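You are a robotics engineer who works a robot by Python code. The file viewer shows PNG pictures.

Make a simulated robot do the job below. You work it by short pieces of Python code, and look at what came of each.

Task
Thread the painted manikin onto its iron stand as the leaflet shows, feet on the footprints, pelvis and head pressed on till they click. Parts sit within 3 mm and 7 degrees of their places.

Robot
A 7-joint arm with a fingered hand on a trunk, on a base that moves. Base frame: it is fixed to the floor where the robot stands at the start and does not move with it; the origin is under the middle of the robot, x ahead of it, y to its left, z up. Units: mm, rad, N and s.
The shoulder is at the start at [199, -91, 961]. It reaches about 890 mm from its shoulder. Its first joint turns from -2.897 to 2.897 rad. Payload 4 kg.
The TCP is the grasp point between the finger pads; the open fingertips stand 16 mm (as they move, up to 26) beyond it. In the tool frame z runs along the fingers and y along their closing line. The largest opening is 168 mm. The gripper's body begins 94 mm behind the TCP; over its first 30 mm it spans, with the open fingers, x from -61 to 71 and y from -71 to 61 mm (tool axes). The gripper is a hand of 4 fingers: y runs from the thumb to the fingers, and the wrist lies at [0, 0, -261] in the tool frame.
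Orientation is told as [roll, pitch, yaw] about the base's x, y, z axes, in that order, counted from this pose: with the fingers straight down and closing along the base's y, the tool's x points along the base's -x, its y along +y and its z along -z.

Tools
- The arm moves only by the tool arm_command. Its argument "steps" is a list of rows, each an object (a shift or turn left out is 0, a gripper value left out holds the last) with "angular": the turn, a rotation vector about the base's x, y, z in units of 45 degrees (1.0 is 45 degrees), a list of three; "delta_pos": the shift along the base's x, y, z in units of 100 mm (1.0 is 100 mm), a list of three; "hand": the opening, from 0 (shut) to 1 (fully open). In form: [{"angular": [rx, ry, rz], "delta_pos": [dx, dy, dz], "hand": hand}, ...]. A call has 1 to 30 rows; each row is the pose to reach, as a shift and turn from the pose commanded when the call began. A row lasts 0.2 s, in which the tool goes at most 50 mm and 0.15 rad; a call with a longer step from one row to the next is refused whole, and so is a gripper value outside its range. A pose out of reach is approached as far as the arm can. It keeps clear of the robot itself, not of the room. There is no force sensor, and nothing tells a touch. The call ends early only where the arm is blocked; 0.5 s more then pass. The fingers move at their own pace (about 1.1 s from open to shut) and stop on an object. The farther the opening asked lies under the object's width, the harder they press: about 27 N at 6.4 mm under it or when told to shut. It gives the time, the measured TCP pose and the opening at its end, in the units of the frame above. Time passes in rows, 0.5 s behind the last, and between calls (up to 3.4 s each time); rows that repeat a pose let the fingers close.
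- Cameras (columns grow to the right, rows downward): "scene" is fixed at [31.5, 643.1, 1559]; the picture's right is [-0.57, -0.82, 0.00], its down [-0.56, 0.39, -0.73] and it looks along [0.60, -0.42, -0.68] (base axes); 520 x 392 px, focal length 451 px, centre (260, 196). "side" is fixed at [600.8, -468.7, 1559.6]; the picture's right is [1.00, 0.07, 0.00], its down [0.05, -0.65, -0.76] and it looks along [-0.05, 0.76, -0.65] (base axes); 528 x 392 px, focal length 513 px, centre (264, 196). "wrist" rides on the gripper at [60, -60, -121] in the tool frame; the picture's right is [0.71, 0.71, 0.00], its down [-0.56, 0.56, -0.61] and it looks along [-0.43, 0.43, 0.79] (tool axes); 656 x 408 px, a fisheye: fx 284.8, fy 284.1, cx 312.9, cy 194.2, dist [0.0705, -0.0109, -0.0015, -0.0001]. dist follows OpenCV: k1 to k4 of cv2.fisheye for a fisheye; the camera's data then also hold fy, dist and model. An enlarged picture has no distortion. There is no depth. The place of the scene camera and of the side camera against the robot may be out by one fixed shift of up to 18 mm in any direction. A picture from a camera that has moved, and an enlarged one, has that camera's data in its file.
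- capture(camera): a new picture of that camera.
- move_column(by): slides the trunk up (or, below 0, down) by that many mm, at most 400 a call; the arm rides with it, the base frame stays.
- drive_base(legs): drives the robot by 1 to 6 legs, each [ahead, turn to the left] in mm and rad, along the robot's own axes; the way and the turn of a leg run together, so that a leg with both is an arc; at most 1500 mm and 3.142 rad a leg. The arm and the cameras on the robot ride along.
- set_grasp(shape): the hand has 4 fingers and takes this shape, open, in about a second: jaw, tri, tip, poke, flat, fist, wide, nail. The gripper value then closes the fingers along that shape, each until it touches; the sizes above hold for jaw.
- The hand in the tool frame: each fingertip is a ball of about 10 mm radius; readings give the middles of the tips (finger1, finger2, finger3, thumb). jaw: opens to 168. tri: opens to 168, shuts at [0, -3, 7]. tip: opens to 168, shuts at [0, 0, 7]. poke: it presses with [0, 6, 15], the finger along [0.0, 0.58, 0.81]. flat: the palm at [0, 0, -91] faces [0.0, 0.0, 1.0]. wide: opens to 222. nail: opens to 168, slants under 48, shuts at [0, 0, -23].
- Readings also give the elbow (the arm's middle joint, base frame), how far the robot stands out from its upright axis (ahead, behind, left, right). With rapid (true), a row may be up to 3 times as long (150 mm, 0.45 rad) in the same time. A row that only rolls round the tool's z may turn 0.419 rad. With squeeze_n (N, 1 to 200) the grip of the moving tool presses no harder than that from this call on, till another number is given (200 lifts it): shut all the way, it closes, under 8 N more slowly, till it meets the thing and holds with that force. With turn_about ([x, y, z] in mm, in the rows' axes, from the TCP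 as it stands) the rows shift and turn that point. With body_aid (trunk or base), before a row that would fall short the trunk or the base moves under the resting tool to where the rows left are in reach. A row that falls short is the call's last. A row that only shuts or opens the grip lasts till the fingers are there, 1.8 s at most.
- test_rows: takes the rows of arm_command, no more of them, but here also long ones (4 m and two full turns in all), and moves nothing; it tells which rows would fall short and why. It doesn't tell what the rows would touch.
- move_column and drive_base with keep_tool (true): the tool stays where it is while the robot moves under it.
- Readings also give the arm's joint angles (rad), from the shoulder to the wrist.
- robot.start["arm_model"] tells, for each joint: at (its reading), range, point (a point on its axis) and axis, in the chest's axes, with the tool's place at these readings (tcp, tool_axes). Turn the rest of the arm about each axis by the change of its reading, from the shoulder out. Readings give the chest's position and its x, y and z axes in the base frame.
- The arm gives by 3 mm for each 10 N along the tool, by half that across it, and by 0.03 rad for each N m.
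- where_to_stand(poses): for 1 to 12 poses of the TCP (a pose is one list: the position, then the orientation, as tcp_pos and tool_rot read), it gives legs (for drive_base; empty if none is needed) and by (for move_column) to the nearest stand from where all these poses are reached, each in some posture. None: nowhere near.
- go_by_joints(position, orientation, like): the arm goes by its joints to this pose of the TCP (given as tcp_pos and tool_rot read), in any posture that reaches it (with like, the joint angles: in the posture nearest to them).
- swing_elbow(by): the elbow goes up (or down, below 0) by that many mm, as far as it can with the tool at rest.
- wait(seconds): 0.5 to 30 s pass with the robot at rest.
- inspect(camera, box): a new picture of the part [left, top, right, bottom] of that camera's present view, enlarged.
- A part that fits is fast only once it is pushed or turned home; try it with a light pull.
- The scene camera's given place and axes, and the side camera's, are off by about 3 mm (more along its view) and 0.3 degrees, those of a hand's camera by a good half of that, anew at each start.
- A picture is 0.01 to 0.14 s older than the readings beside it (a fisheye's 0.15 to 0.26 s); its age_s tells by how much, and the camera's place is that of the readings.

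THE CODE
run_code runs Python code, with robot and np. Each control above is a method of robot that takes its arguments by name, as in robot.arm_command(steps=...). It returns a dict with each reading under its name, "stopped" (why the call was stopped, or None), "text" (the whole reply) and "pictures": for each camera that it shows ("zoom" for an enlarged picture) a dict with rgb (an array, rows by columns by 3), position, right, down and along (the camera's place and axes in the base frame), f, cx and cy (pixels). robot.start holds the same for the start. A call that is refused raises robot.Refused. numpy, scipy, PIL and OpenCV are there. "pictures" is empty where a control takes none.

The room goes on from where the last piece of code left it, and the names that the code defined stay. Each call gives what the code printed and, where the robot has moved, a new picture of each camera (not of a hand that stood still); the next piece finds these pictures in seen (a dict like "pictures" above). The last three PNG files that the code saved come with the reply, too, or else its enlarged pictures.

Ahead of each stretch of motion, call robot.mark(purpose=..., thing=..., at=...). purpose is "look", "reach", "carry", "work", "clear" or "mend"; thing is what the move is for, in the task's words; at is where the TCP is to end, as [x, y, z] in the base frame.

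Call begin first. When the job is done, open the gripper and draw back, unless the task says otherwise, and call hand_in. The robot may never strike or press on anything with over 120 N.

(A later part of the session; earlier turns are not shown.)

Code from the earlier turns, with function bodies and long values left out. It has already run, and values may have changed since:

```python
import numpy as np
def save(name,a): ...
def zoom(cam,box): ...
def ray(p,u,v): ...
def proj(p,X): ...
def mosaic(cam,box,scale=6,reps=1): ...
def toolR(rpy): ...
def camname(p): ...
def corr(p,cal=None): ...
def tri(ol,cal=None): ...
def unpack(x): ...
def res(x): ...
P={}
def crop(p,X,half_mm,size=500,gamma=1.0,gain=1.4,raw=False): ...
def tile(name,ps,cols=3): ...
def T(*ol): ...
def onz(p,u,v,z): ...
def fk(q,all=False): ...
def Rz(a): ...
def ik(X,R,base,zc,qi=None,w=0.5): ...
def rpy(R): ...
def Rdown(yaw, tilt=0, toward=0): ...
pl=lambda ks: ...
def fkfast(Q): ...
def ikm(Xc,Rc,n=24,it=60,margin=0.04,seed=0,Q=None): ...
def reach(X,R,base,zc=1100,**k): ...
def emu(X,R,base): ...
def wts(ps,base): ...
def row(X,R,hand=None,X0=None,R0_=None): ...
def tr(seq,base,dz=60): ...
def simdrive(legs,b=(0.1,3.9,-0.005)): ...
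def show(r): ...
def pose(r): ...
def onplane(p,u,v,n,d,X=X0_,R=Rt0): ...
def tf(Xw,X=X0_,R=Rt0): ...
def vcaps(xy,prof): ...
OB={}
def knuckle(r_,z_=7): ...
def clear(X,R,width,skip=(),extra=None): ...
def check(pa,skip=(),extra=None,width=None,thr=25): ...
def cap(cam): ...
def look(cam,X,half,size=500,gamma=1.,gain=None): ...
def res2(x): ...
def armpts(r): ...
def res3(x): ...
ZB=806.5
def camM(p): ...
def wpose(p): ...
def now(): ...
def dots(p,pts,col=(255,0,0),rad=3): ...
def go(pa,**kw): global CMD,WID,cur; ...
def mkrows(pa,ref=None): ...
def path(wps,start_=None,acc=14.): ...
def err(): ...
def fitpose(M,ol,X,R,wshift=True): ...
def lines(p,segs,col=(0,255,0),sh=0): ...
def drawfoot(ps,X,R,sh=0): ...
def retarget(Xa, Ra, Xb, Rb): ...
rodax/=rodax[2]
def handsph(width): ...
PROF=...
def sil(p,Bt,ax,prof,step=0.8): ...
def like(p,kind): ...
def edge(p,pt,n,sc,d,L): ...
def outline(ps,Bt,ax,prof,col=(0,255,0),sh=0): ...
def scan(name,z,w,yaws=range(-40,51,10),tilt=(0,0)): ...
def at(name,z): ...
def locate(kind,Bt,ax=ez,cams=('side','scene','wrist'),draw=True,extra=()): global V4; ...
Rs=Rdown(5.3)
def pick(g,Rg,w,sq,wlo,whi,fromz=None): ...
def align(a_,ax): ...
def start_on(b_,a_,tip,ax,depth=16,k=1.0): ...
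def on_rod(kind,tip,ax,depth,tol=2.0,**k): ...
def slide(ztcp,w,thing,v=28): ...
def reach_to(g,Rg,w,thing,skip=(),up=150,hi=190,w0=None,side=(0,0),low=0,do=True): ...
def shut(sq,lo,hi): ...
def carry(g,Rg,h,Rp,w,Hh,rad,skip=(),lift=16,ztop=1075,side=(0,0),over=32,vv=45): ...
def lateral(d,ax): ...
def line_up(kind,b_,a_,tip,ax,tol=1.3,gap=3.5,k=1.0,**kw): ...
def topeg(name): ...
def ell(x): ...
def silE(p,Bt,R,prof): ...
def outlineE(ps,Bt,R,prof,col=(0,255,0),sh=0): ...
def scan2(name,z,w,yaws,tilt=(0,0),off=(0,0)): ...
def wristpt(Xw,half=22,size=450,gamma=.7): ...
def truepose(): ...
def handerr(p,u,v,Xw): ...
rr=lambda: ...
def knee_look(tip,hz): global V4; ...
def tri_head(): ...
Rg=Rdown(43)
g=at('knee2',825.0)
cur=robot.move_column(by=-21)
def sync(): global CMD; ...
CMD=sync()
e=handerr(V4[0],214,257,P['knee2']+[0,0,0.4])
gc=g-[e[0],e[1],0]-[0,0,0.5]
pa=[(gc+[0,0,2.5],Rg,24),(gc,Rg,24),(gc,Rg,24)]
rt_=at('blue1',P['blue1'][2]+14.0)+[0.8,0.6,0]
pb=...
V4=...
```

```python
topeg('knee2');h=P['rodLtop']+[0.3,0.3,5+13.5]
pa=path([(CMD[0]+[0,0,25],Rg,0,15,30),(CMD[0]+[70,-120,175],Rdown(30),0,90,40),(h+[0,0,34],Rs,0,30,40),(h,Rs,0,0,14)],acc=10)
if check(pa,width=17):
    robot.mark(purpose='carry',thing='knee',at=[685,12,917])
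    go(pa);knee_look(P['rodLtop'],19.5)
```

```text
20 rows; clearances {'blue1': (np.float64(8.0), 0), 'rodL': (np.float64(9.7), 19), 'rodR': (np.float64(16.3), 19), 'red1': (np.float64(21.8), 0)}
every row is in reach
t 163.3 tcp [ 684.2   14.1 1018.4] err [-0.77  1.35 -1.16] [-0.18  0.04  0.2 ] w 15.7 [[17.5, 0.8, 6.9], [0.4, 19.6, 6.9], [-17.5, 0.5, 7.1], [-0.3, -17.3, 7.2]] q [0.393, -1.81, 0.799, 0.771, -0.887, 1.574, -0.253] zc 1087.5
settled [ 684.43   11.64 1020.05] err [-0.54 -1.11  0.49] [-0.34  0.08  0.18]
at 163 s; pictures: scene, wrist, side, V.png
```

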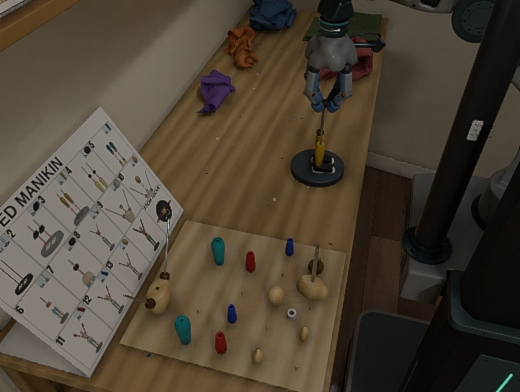

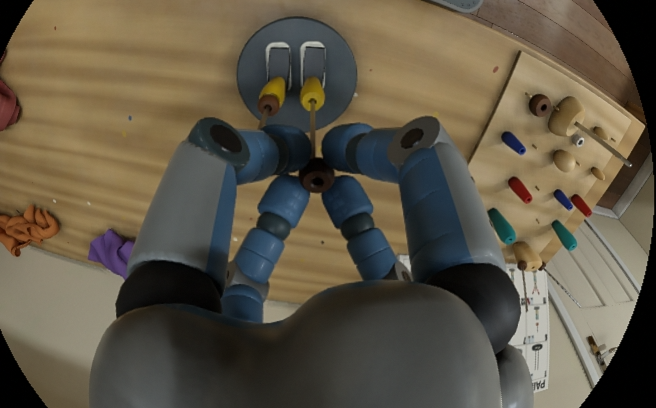

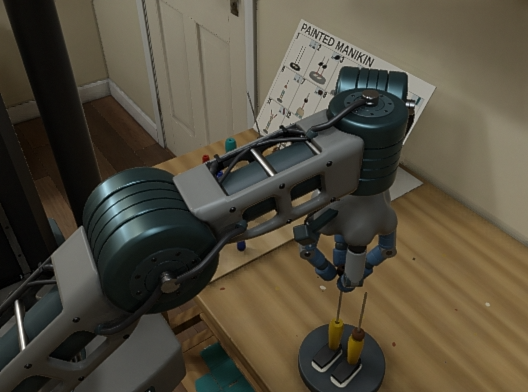

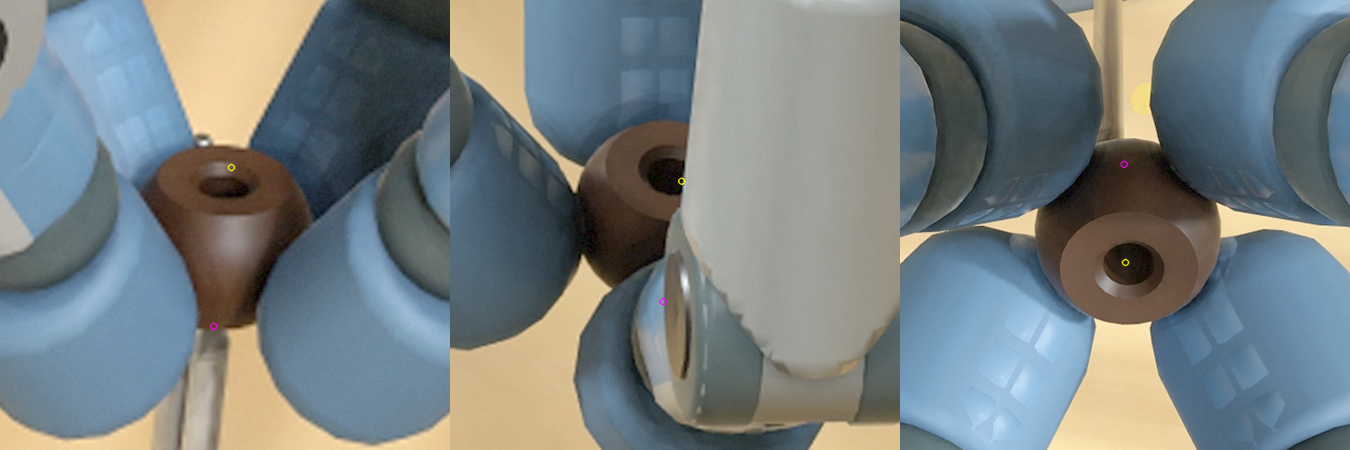

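```python
Xk=T((V4[0],226,180),(V4[1],670,171));d=P['rodLtop']-Xk;print(Xk,d);d[2]=0
X1=CMD[0]+d*0.9
go(path([(X1-[0,0,1.0],None,0,0.5,3),(X1-[0,0,10],None,0,0,3.5),(X1-rodax*25,None,0,0,7)],acc=6))
knee_look(P['rodLtop'],19.5-25)
```

```text
[ 683.54   14.14 1020.18] [  1.13  -1.69 -19.12]
t 164.9 tcp [685.3  10.8 994.8] err [-0.82 -0.34  0.24] [-0.18  0.04  0.09] w 15.7 [[17.5, 0.8, 6.9], [0.4, 19.6, 6.9], [-17.5, 0.5, 7.1], [-0.3, -17.3, 7.2]] q [0.482, -1.881, 0.909, 0.661, -0.929, 1.574, -0.23] zc 1087.5
settled [685.92  11.4  996.42] err [-0.2   0.26  1.87] [-0.25  0.1   0.15]
at 165 s; pictures: scene, wrist, side, V.png
```

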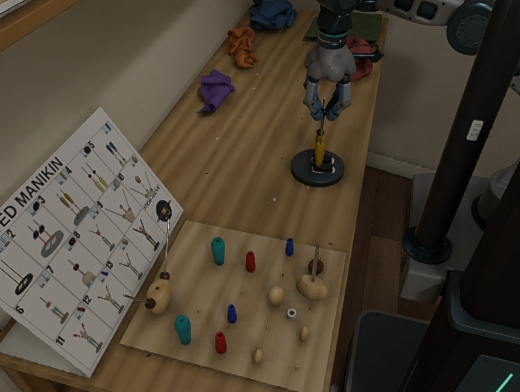

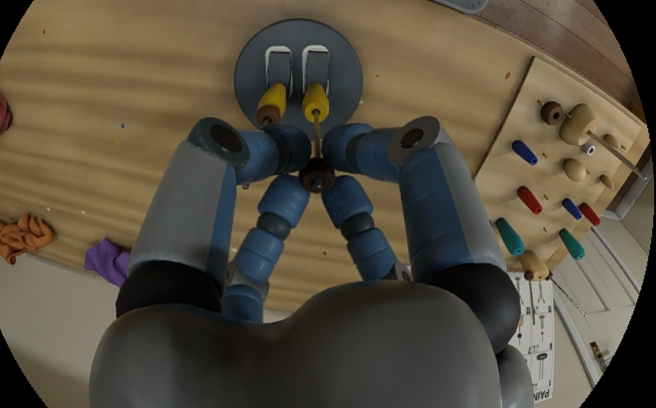

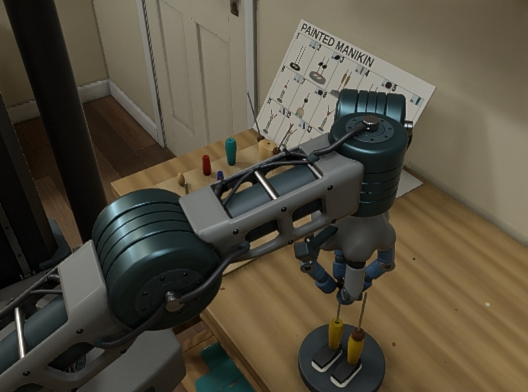

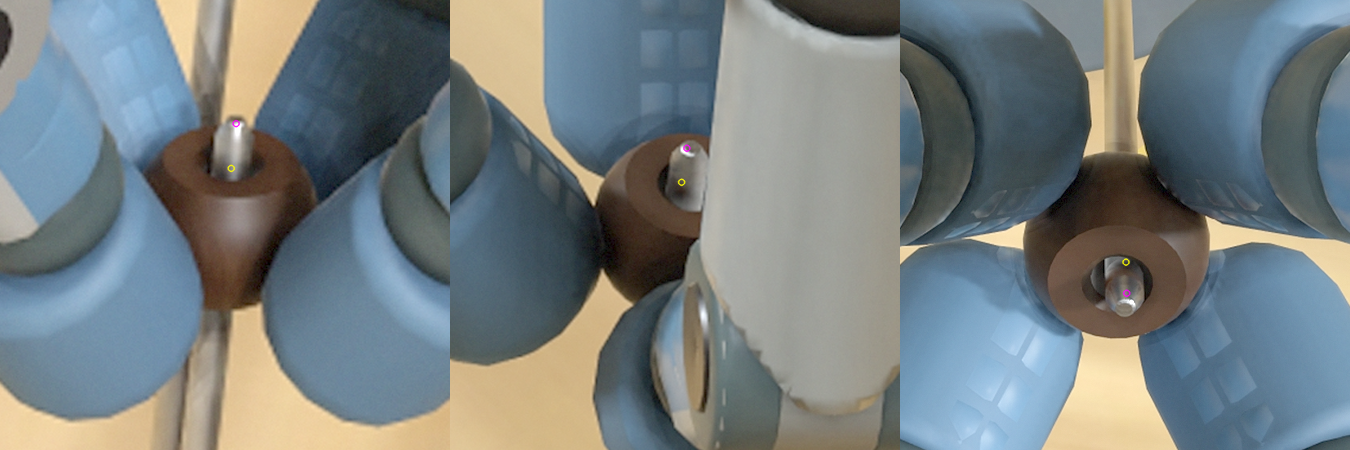

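```python
import inspect as _i
robot.mark(purpose='carry',thing='knee',at=[float(v) for v in CMD[0]-rodax*(CMD[0][2]-917.5)])
slide(917.5,30,'knee')
print(OB['kneeR'],OB['shinL'],OB['shinR'])
print(PROF['teal'],PROF['yel'],PROF['waist'],PROF['red'],PROF['blue'])
c=np.array([700,0,900.])
V=tile('V.png',[look('side',c,75,500),look('scene',c,75,500),look('wrist',c,75,500)],3)
for nm in ('teal2','teal1'):
    print(nm);scan2(nm,ZB+64,44,range(-60,61,10))
```

```text
t 166.6 tcp [684.8  10.  918.2] err [-1.74 -0.85  0.7 ] [-0.18  0.04  0.2 ] w 5.8 [[14.4, 0.1, 7.2], [-0.3, 13.2, 7.3], [-14.0, -0.2, 7.3], [-0.4, -11.8, 7.1]] q [0.654, -2.026, 1.223, 0.347, -1.014, 1.574, -0.175] zc 1087.5
t 167.4 tcp [685.    9.9 918.3] err [-1.54 -0.95  0.8 ] [-0.18  0.04  0.2 ] w 28.7 [[24.3, 0.5, 6.8], [0.3, 23.6, 7.1], [-24.9, 0.1, 7.5], [-0.2, -25.4, 6.7]] q [0.654, -2.025, 1.223, 0.347, -1.014, 1.574, -0.175] zc 1087.5
[(array([715.39, -12.39, 905.82]), array([715.39, -12.39, 905.92]), 9.7)] [(array([685.63,  11.97, 840.17]), array([685.63,  11.97, 889.17]), 11)] [(array([715.39, -12.39, 839.82]), array([715.39, -12.39, 888.82]), 11)]
[(0, 7.7), (4, 8.5), (46, 13.1), (58, 13.6), (70.8, 10.4)] [(np.float64(0.0), np.float64(5.890974055236812)), (np.float64(4.0), np.float64(7.048397587571636)), (np.float64(45.0), np.float64(10.813133563051224)), (np.float64(56.0), np.float64(10.968571677138097)), (np.float64(66.5), np.float64(9.01311737519551))] [(np.float64(0.0), np.float64(12.72746159798531)), (np.float64(4.0), np.float64(14.692132074422165)), (np.float64(9.2), np.float64(16.011332915475112)), (np.float64(14.4), np.float64(15.396333815897869)), (np.float64(18.5), np.float64(13.840089359932902))] [(np.float64(0.0), np.float64(6.863131950841803)), (np.float64(6.0), np.float64(9.113274921684287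)), (np.float64(14.0), np.float64(9.809309969888027)), (np.float64(48.0), np.float64(7.81927826556102)), (np.float64(53.0), np.float64(6.709507574965314))] [(0, 6.1), (5, 7.7), (12, 8.5), (42, 6.4), (46.7, 5.7)]
teal2
-60 [('red2', 15), ('chest', 25), ('p_knee1', 56)]
-50 [('red2', 14), ('chest', 25), ('p_knee1', 55)]
-40 [('red2', 15), ('chest', 23), ('p_knee1', 56)]
-30 [('chest', 14), ('red2', 18), ('p_knee1', 58)]
-20 [('chest', 9), ('red2', 23), ('p_knee1', 61)]
-10 [('chest', 10), ('red2', 28), ('p_yel2', 60)]
0 [('chest', 17), ('red2', 28), ('p_yel2', 60)]
10 [('red2', 22), ('chest', 25), ('p_knee1', 60)]
20 [('red2', 18), ('chest', 25), ('p_knee1', 58)]
30 [('red2', 15), ('chest', 25), ('p_knee1', 56)]
40 [('red2', 14), ('chest', 25), ('p_knee1', 55)]
50 [('red2', 15), ('chest', 23), ('p_knee1', 56)]
60 [('chest', 14), ('red2', 18), ('p_knee1', 58)]
teal1
-60 [('chest', -1), ('red1', 15), ('p_yel1', 40)]
-50 [('chest', -7), ('red1', 14), ('p_yel1', 39)]
-40 [('chest', -6), ('red1', 15), ('p_yel1', 40)]
-30 [('chest', -3), ('red1', 18), ('p_yel1', 42)]
-20 [('chest', 2), ('red1', 23), ('blue1', 40)]
-10 [('chest', 11), ('red1', 28), ('blue1', 39)]
0 [('chest', 16), ('red1', 28), ('blue1', 39)]
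10 [('chest', 11), ('red1', 22), ('blue1', 42)]
20 [('chest', 8), ('red1', 18), ('p_yel1', 41)]
30 [('chest', -1), ('red1', 15), ('p_yel1', 40)]
40 [('chest', -7), ('red1', 14), ('p_yel1', 39)]
50 [('chest', -6), ('red1', 15), ('p_yel1', 40)]
60 [('chest', -3), ('red1', 18), ('p_yel1', 42)]
at 167 s; pictures: scene, wrist, side, V.png
```

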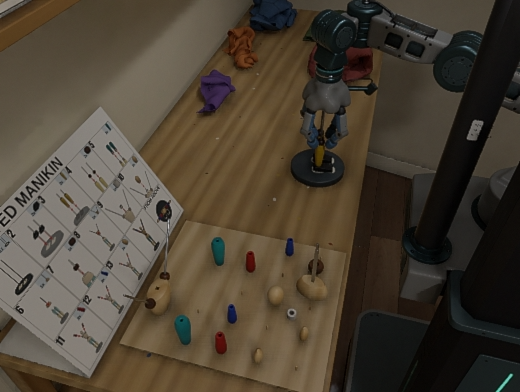

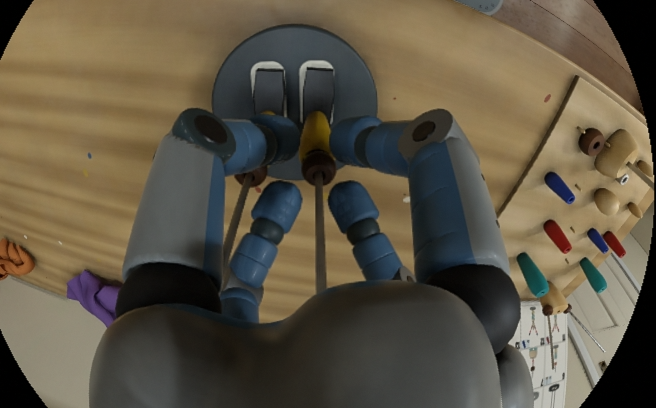

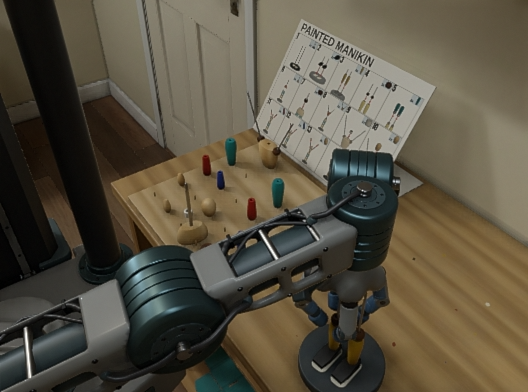

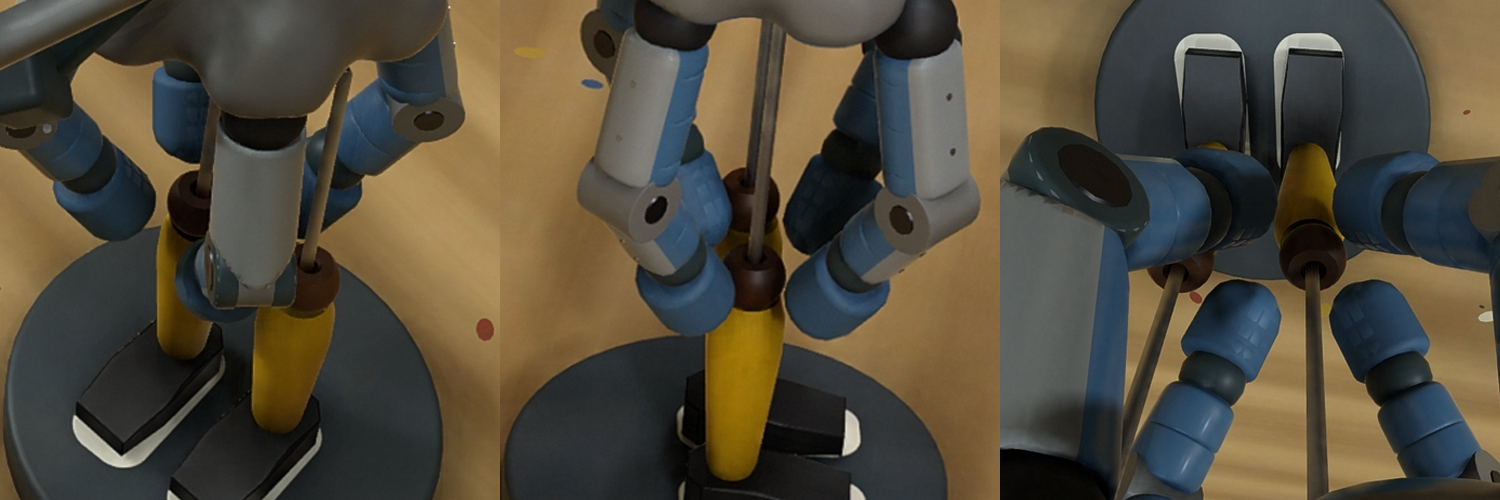

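```python
OB['kneeL']=[(np.array([685.6,12,905.8]),np.array([685.6,12,905.9]),9.7)]
g=at('teal2',ZB+63);Rg=Rdown(0)
robot.arm_command  # no call
print(g)
pa=path([(CMD[0]+rodax*150,None,None,42,45),(np.r_[g[:2],g[2]+190],Rg,44,95,45),(g+[0,0,22],Rg,44,5,30),(g,Rg,44,0,12)])
ok=check(pa,skip=('teal2','rodL','kneeL'))
print(P['teal2'],OB['teal2'])
```

```text
[576.86 373.08 869.5 ]
21 rows; clearances {'kneeR': (np.float64(6.7), 0), 'rodR': (np.float64(11.1), 3), 'shinL': (np.float64(15.8), 0), 'shinR': (np.float64(16.0), 0), 'chest': (np.float64(16.9), 16)}
every row is in reach
[576.86 373.08 877.41] [(array([576.92, 373.15, 816.5 ]), array([576.92, 373.15, 846.5 ]), 12), (array([576.92, 373.15, 851.5 ]), array([576.92, 373.15, 864.5 ]), 14)]
at 167 s; pictures: scene, wrist, side
```

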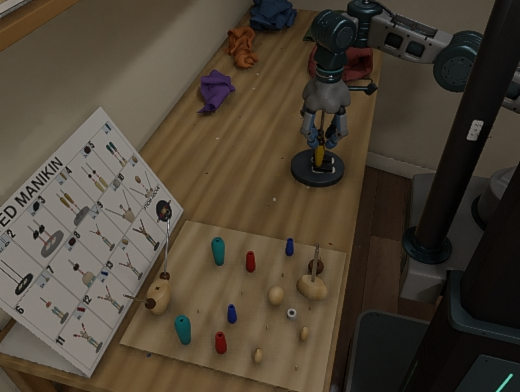

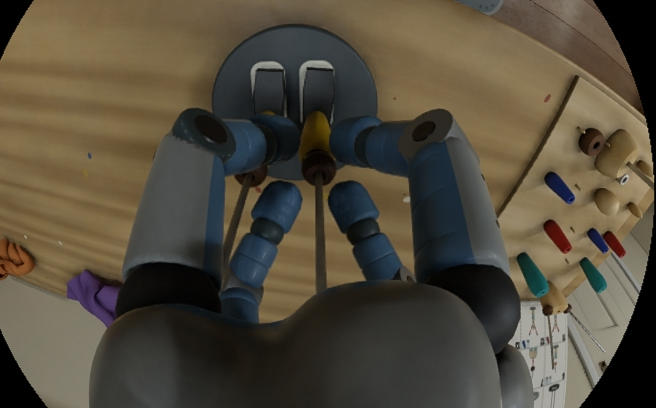

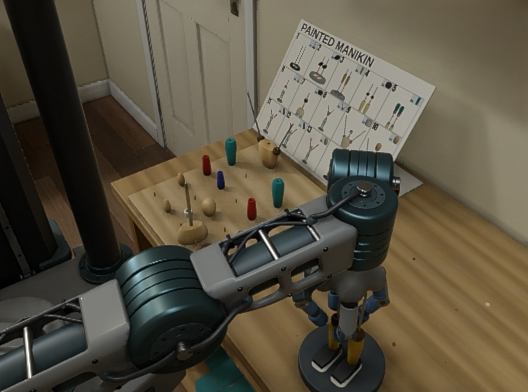

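```python
ok=check(pa,skip=('teal2',))
robot.mark(purpose='reach',thing='thigh',at=[float(v) for v in g])
if ok:
    go(pa,squeeze_n=10)
    b_,a_=locate('teal',at('teal2',ZB))
    print(b_-pose(cur)[0])
```

```text
21 rows; clearances {'kneeR': (np.float64(6.7), 0), 'kneeL': (np.float64(6.9), 0), 'rodR': (np.float64(11.1), 3), 'rodL': (np.float64(11.5), 3), 'shinL': (np.float64(15.8), 0), 'shinR': (np.float64(16.0), 0), 'chest': (np.float64(16.9), 16)}
every row is in reach
t 172.1 tcp [576.6 373.1 869.2] err [-0.26  0.02 -0.3 ] [-0.17  0.06  0.17] w 40.4 [[31.4, -0.1, 6.6], [0.4, 30.9, 7.0], [-31.0, 0.0, 7.4], [0.0, -31.0, 7.8]] q [-0.67, -1.452, 1.412, 0.157, -0.368, 1.574, 0.023] zc 1087.5
bottom [576.4  372.07 807.1 ] axis tilt [-1.16  0.15  0.  ] wshift [-2.12 -0.31 -0.49] score [np.float64(0.1), np.float64(0.44), np.float64(0.32)]
[ -0.2   -1.03 -62.1 ]
at 172 s; pictures: scene, wrist, side, V.png
```

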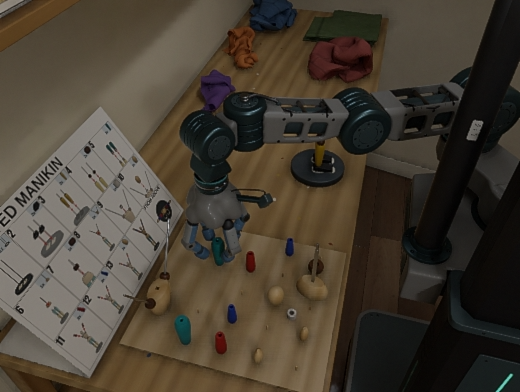

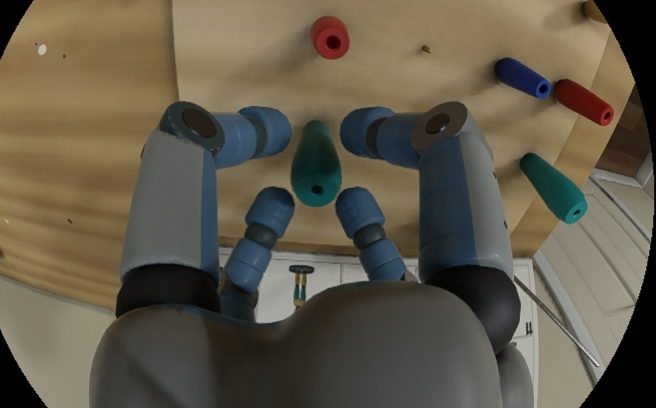

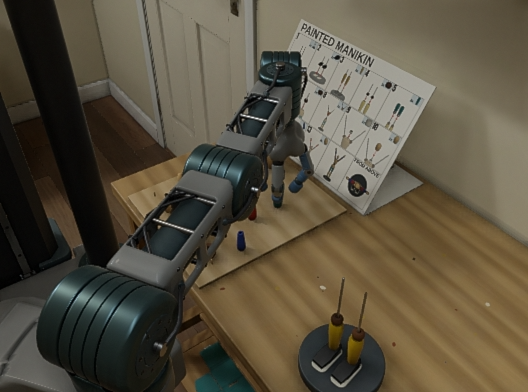

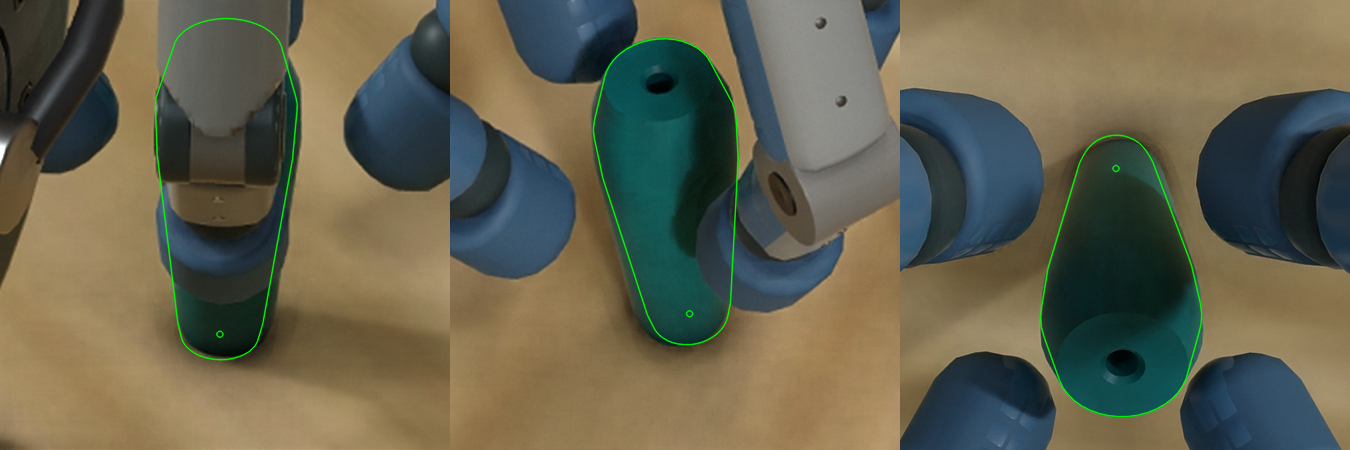

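```python
Rs=Rdown(5.3)
okg=shut(8,15,32);print(okg,rr())
if okg:
    tip=P['rodRtop'];h=tip+rodax*(63+6)
    pa,ok=carry(g,Rg,h,Rs,27,63,13.6,skip=('teal2','rodR'),ztop=1100,over=26)
    if ok:
        robot.mark(purpose='carry',thing='thigh',at=[float(v) for v in tip-rodax*(1001-978)])
        go(pa);print(rr())
        b_,a_=locate('teal',tip+rodax*6,extra=[tip]);print(lateral(b_-tip,rodax),b_-tip)
```

```text
t 173.5 tcp [576.6 372.8 869.4] err [-0.26 -0.28 -0.1 ] [-0.17  0.06  0.17] w 19.9 [[21.8, -0.1, 5.7], [0.0, 22.1, 7.0], [-20.1, -0.7, 6.6], [0.4, -18.2, 6.1]] q [-0.67, -1.452, 1.41, 0.157, -0.368, 1.574, 0.023] zc 1087.5
True 20.554202447857048
19 rows; clearances {'board': (np.float64(6.8), 0), 'chest': (np.float64(20.9), 4)}
every row is in reach
t 177.6 tcp [ 716.9  -10.9 1070.5] err [2.93 0.33 0.59] [-0.09 -0.24  0.09] w 19.8 [[20.7, -0.7, 6.1], [0.0, 22.1, 7.0], [-20.1, -0.7, 6.6], [0.4, -18.2, 6.1]] q [0.052, -1.412, 0.517, 1.047, -0.745, 1.576, -0.452] zc 1083.0
20.282103200466928
bottom [ 714.45  -10.61 1007.91] axis tilt [-0.46  0.01  0.  ] wshift [-0.46  0.7   0.73] score [np.float64(0.29), np.float64(0.52), np.float64(0.33)]
[ 0.14  0.86 -0.  ] [0.1  0.88 6.99]
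at 178 s; pictures: scene, wrist, side, V.png
```

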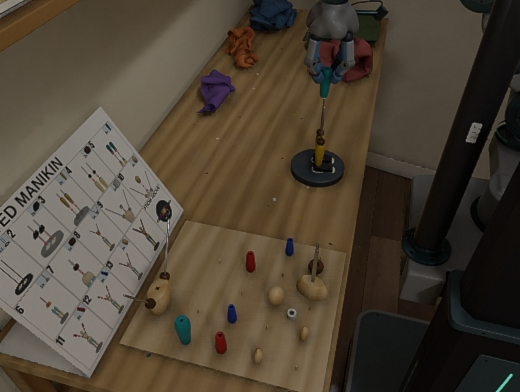

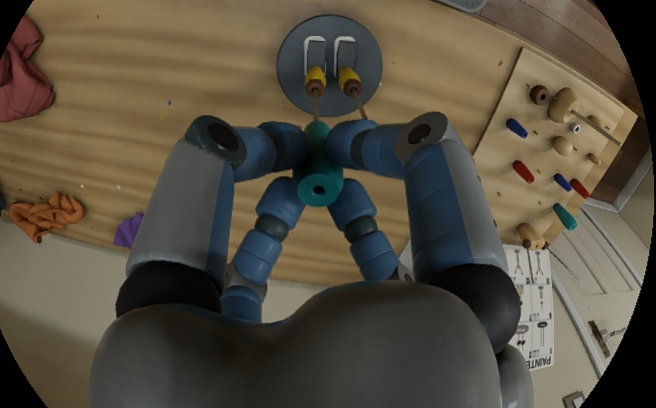

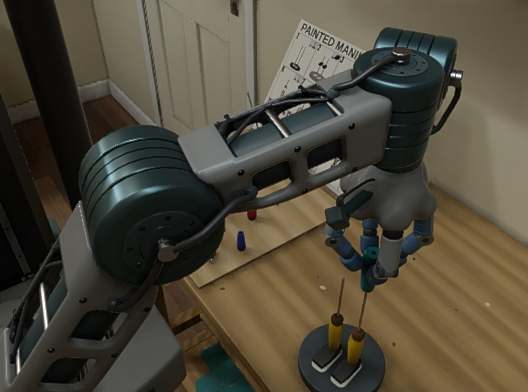

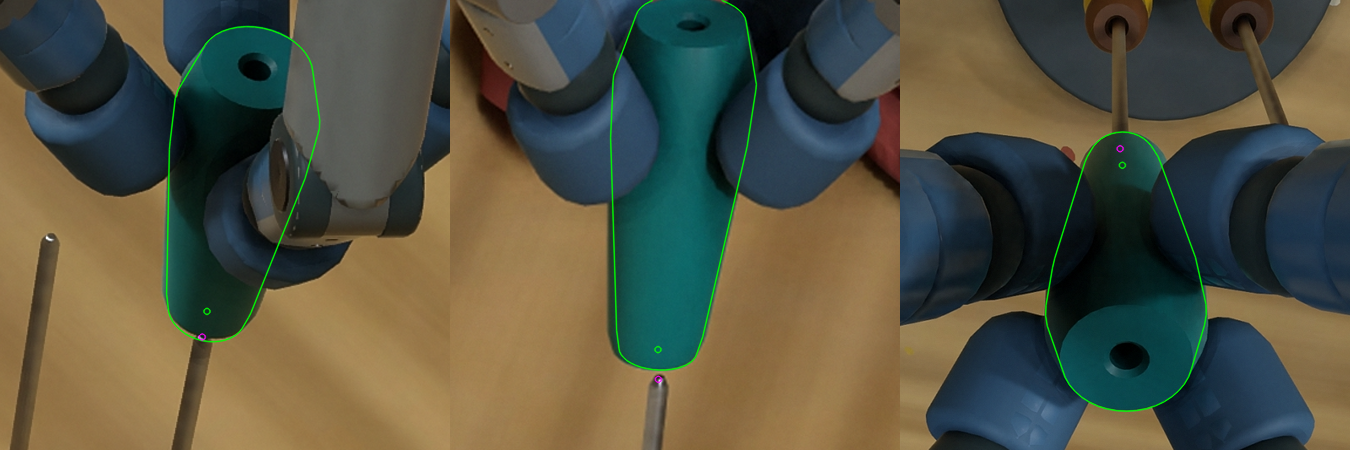

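```python
PROF['teal']=[(0,8.2),(4,9.2),(46,13.2),(58,13.5),(70.8,10.6)]
start_on(b_,a_,tip,rodax)
ok,b2=on_rod('teal',tip,rodax,16)
print(ok)
if ok:
    zt=CMD[0][2]-(b2[2]-914.5);print(zt)
    slide(zt,38,'thigh')
    c=np.array([700,0,945.])
    V=tile('W.png',[look('side',c,75,500),look('scene',c,75,500),look('wrist',c,75,500)],3)
```

```text
t 179.2 tcp [ 715.2  -12.3 1047.8] err [1.6  0.13 0.89] [ 0.04 -0.22 -0.2 ] w 19.7 [[20.7, -0.7, 6.1], [0.0, 22.1, 7.0], [-20.1, -0.7, 6.6], [0.4, -18.2, 6.1]] q [0.211, -1.564, 0.651, 0.911, -0.806, 1.571, -0.394] zc 1083.0
bottom [715.07 -12.62 984.97] axis tilt [-1.23 -0.86 -0.  ] wshift [-0.5  -1.08 -0.17] score [np.float64(0.26), np.float64(0.52), np.float64(0.33)]
off [ 0.64 -1.07  0.06]
True
976.4448903104848
t 180.7 tcp [715.7 -14.7 976. ] err [ 1.72 -2.   -0.44] [ 0.06 -0.39 -0.09] w 19.9 [[20.7, -0.7, 6.1], [0.0, 22.1, 7.0], [-20.1, -0.7, 6.6], [0.4, -18.2, 6.1]] q [0.506, -1.831, 0.988, 0.571, -0.925, 1.569, -0.3] zc 1083.0
t 181.9 tcp [713.1 -13.  974.9] err [-0.88 -0.3  -1.54] [ 0.16 -0.21 -0.09] w 39.4 [[28.4, 0.1, 6.1], [0.2, 29.4, 6.7], [-29.1, -0.1, 7.2], [-0.5, -29.6, 6.1]] q [0.501, -1.829, 0.986, 0.576, -0.925, 1.569, -0.302] zc 1083.0
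at 182 s; pictures: scene, wrist, side, V.png, W.png
```

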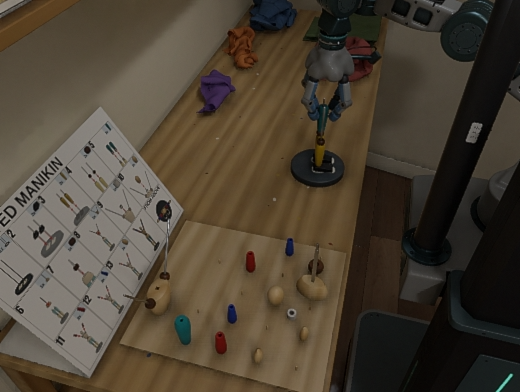

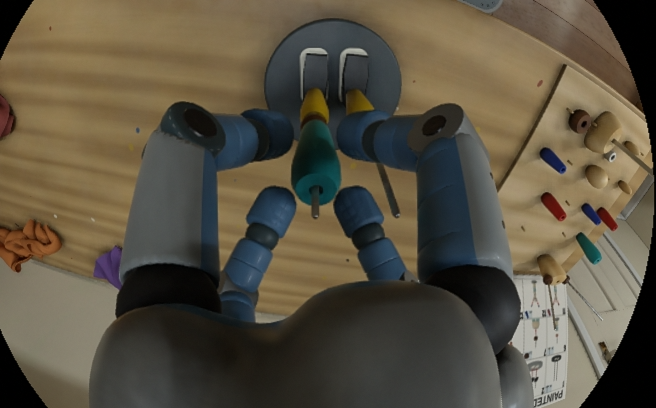

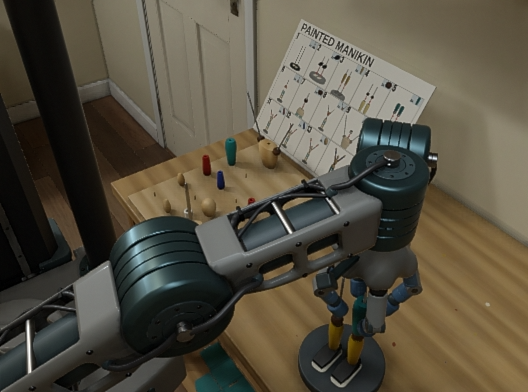

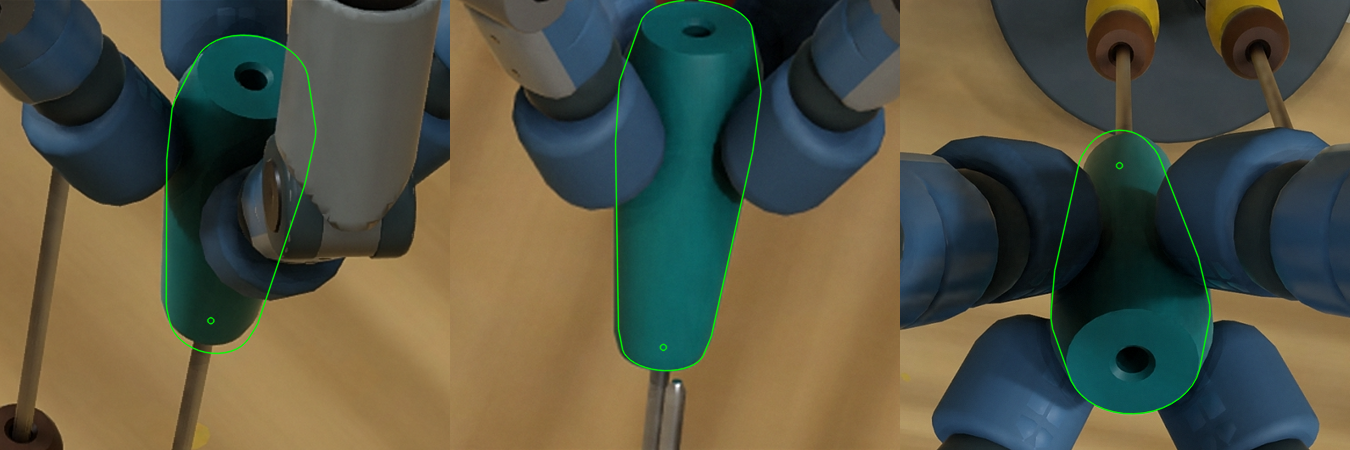

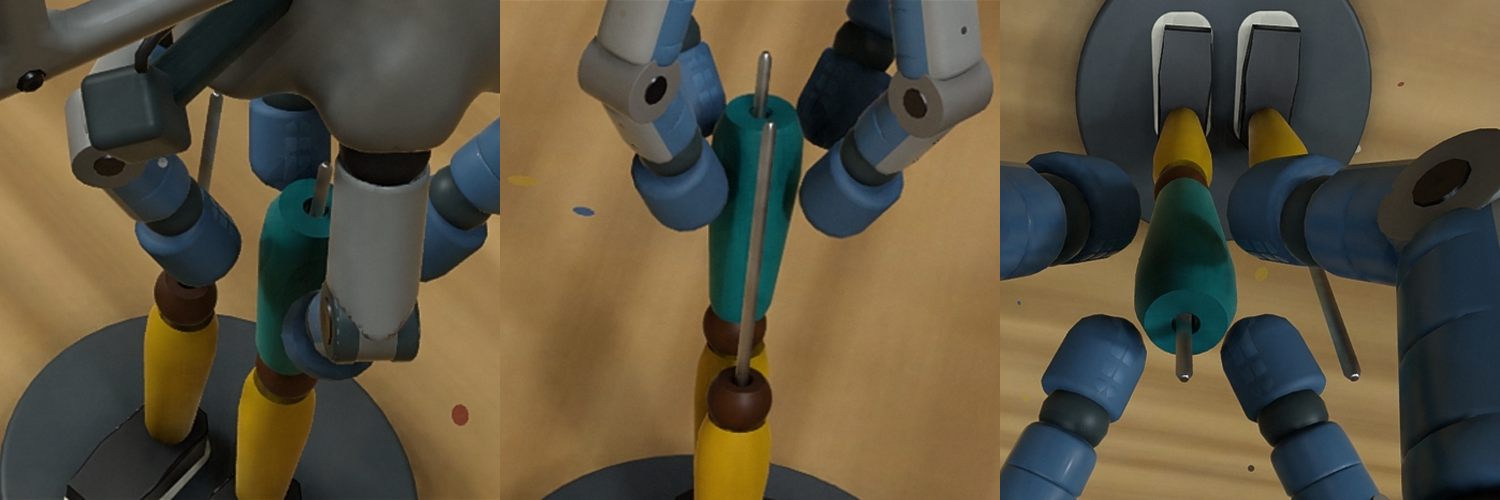

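```python
topeg('teal2')
OB['thighR']=[(np.array([715.0,-12.1,925]),np.array([714.7,-11.8,950]),11.5),(np.array([714.7,-11.8,955]),np.array([714.6,-11.7,971]),13.6)]
g=at('teal1',ZB+63);Rg=Rdown(0)
pa=path([(CMD[0]+rodax*95,None,None,42,45),(np.r_[g[:2]+[-10,-10],g[2]+190],Rg,44,95,45),(g+[0,0,22],Rg,44,5,30),(g,Rg,44,0,12)])
ok=check(pa,skip=('teal1',))
print(np.array([p[0] for p in pa]).round())
```

```text
24 rows; clearances {'thighR': (np.float64(5.2), 0), 'rodL': (np.float64(12.8), 0), 'rodR': (np.float64(16.1), 0), 'chest': (np.float64(16.1), 23)}
every row is in reach
[[ 714.  -13.  985.]
 [ 714.  -13. 1007.]
 [ 713.  -12. 1040.]
 [ 705.    5. 1067.]
 [ 689.   35. 1070.]
 [ 670.   74. 1069.]
 [ 649.  113. 1069.]
 [ 629.  153. 1068.]
 [ 609.  192. 1067.]
 [ 589.  232. 1066.]
 [ 569.  271. 1065.]
 [ 549.  311. 1064.]
 [ 528.  350. 1063.]
 [ 508.  390. 1062.]
 [ 488.  429. 1061.]
 [ 469.  468. 1052.]
 [ 456.  499. 1023.]
 [ 453.  511.  985.]
 [ 455.  513.  955.]
 [ 457.  515.  926.]
 [ 458.  516.  902.]
 [ 459.  517.  889.]
 [ 459.  517.  877.]
 [ 459.  517.  870.]]
at 182 s; pictures: scene, wrist, side
```

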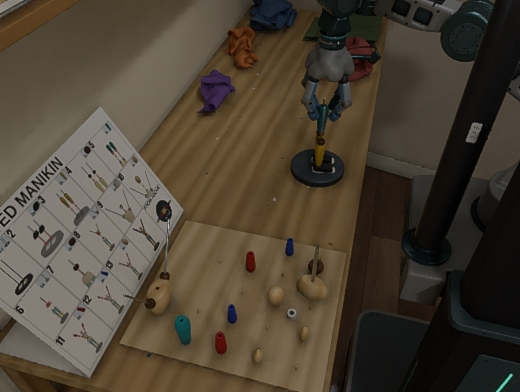

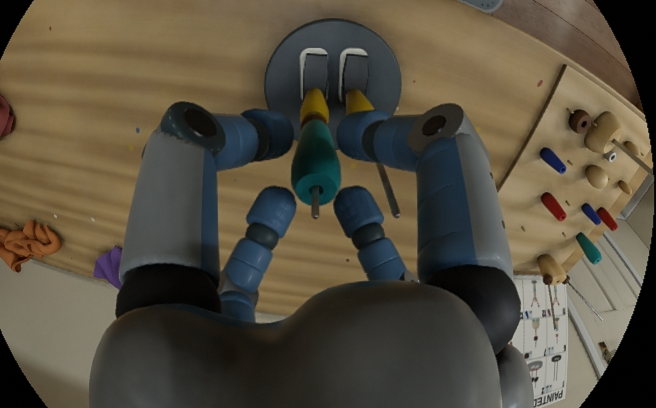

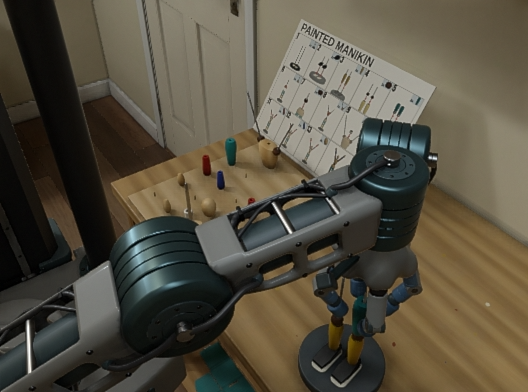

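```python
robot.mark(purpose='reach',thing='thigh',at=[float(v) for v in g])
go(pa,squeeze_n=10)
b_,a_=locate('teal',at('teal1',ZB));print(b_-pose(cur)[0])
ps=[look(c,P[k],14,400) for c in ('side','scene') for k in ('rodLtop','rodRtop')]
for p in ps: dots(p,[P['rodLtop'],P['rodRtop']],(255,0,255))
V=tile('W.png',ps,4)
```

```text
t 187.2 tcp [459.8 514.9 870.5] err [ 1.11 -1.7   1.  ] [-0.34 -0.06  0.17] w 43.9 [[30.7, 0.1, 7.8], [0.3, 30.5, 6.6], [-31.0, 0.5, 7.1], [0.3, -30.5, 6.5]] q [-1.576, -0.752, 1.056, 0.81, 0.007, 1.281, -0.143] zc 1082.2
bottom [457.19 515.2  807.58] axis tilt [-0.92  0.32  0.  ] wshift [-0.6  -0.83  0.28] score [np.float64(0.25), np.float64(0.33), np.float64(0.33)]
[ -2.61   0.3  -62.92]
at 187 s; pictures: scene, wrist, side, V.png, W.png
```

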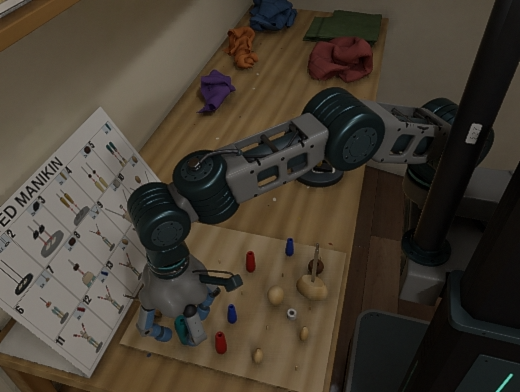

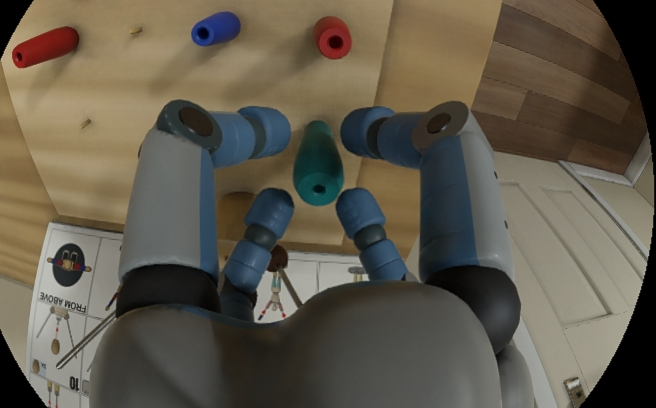

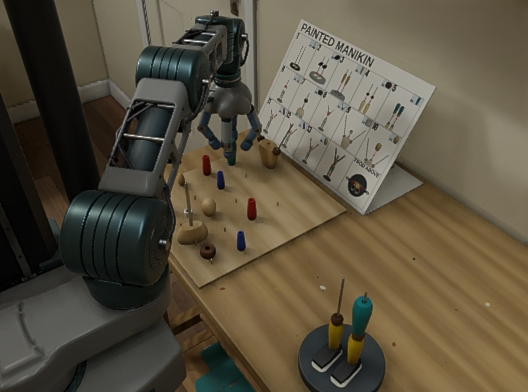

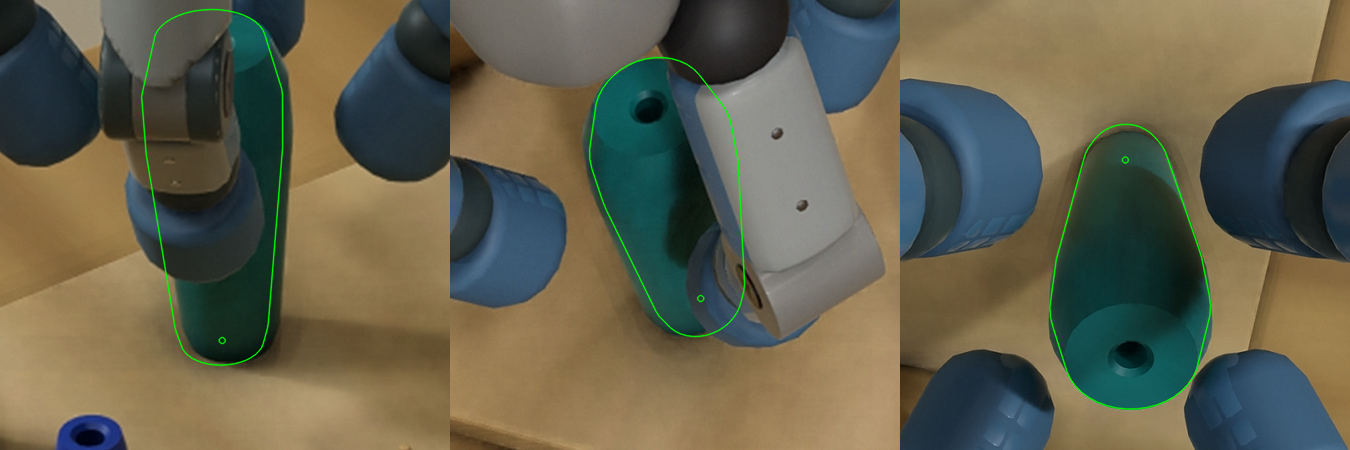

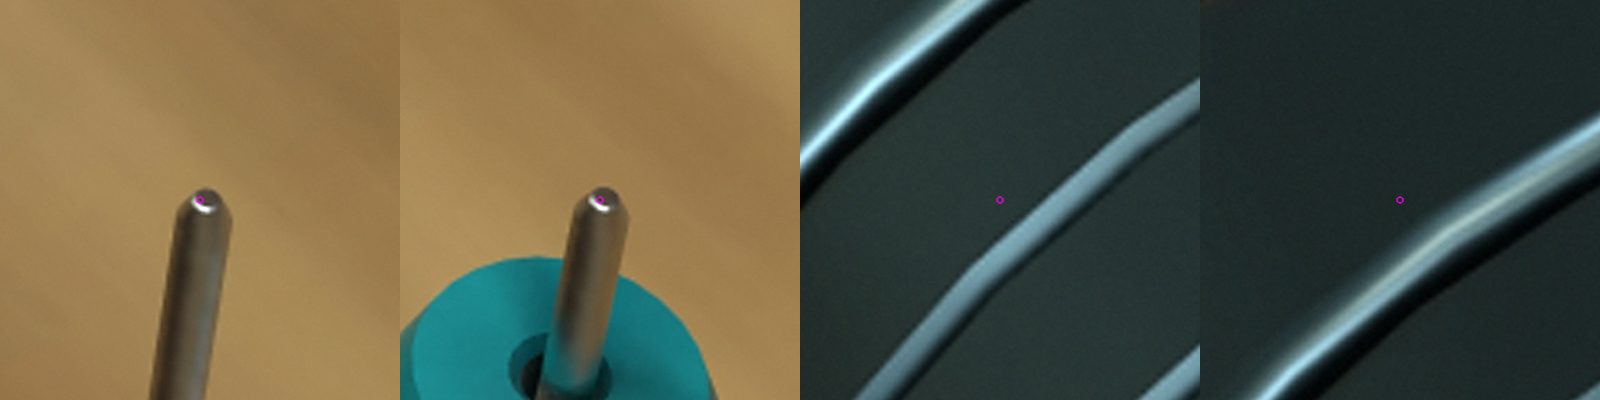

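```python
okg=shut(8,15,32);print(okg,rr())
if okg:
    tip=P['rodLtop'];h=tip+rodax*(63+6)
    pa,ok=carry(g,Rg,h,Rs,27,63,13.6,skip=('teal1','rodL'),ztop=1100,over=26,side=(-8,-8))
    if ok:
        robot.mark(purpose='carry',thing='thigh',at=[float(v) for v in tip-rodax*(1001-977)])
        go(pa);print(rr())
        b_,a_=locate('teal',tip+rodax*6,extra=[tip]);print(lateral(b_-tip,rodax),b_-tip)
```

```text
t 188.5 tcp [460.1 515.  870.2] err [ 1.41 -1.6   0.7 ] [-0.34 -0.06  0.17] w 24.1 [[20.9, 1.3, 5.5], [-0.3, 20.4, 6.6], [-20.6, -0.4, 6.6], [-0.7, -21.6, 5.7]] q [-1.576, -0.752, 1.056, 0.81, 0.005, 1.281, -0.143] zc 1082.1
True 20.889455024919304
22 rows; clearances {'board': (np.float64(6.9), 0), 'chest': (np.float64(17.9), 0)}
every row is in reach
t 193.6 tcp [ 684.9    9.9 1071.8] err [ 0.61 -2.81  1.74] [-0.37 -0.32 -0.2 ] w 24.3 [[20.9, 1.3, 5.5], [-0.4, 19.8, 7.0], [-20.1, 0.2, 5.2], [-0.7, -21.6, 5.7]] q [0.065, -1.492, 0.504, 1.059, -0.857, 1.58, -0.267] zc 1082.5
20.614191549886165
bottom [ 685.35   11.15 1009.56] axis tilt [ 0.39 -0.25  0.  ] wshift [-0.28 -0.11  0.56] score [np.float64(0.23), np.float64(0.4), np.float64(0.32)]
[ 0.73 -1.33  0.01] [ 0.68 -1.3   8.51]
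at 194 s; pictures: scene, wrist, side, V.png
```

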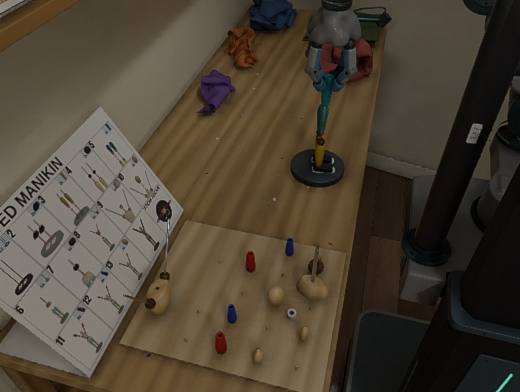

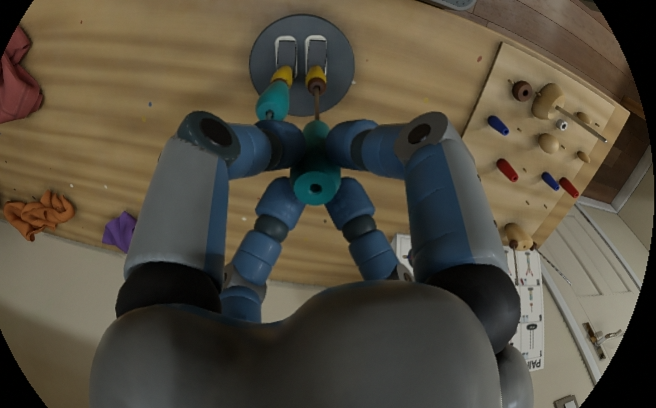

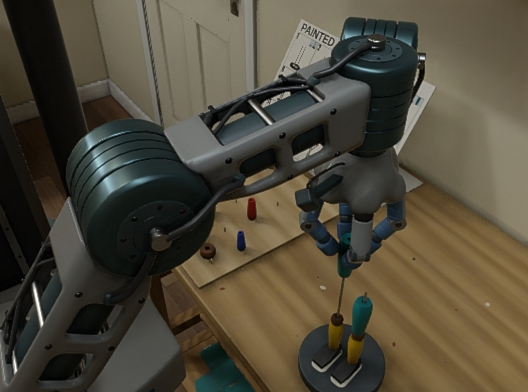

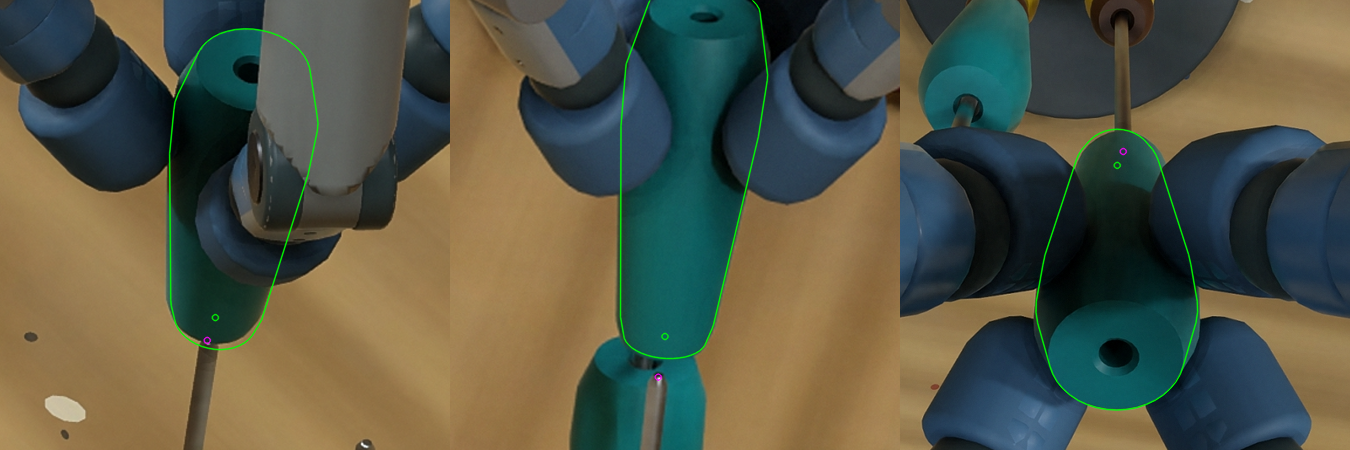

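```python
print({k:round(v,1) for k,v in clear(tip-rodax*(1001-977),Rs,22).items() if v<20},{k:round(v,1) for k,v in clear(tip-rodax*(1001-977),Rs,38).items() if v<20})
start_on(b_+[-0.5,0.3,0],a_,tip,rodax)
ok,b2=on_rod('teal',tip,rodax,16)
print(ok)
if ok:
    zt=CMD[0][2]-(b2[2]-915.5);print(zt)
    slide(zt,38,'thigh')
    c=np.array([700,0,945.])
    V=tile('W.png',[look('side',c,75,500),look('scene',c,75,500),look('wrist',c,75,500)],3)
```

```text
{'rodL': np.float64(8.6), 'rodR': np.float64(12.5), 'thighR': np.float64(1.0)} {'rodL': np.float64(16.6), 'rodR': np.float64(12.8), 'thighR': np.float64(1.1)}
t 195.1 tcp [ 684.9   14.  1045.1] err [ 0.77 -0.29 -0.43] [-0.14 -0.01  0.26] w 24.4 [[20.9, 1.3, 5.5], [-0.4, 19.8, 7.0], [-20.1, 0.2, 5.2], [-0.7, -21.6, 5.7]] q [0.202, -1.632, 0.648, 0.92, -0.923, 1.585, -0.206] zc 1082.4
bottom [685.96  10.17 982.91] axis tilt [-2.89 -1.13 -0.01] wshift [-0.3  -1.36 -0.1 ] score [np.float64(0.21), np.float64(0.43), np.float64(0.32)]
off [ 1.21 -2.22 -2.14]
False
at 195 s; pictures: scene, wrist, side, V.png
```

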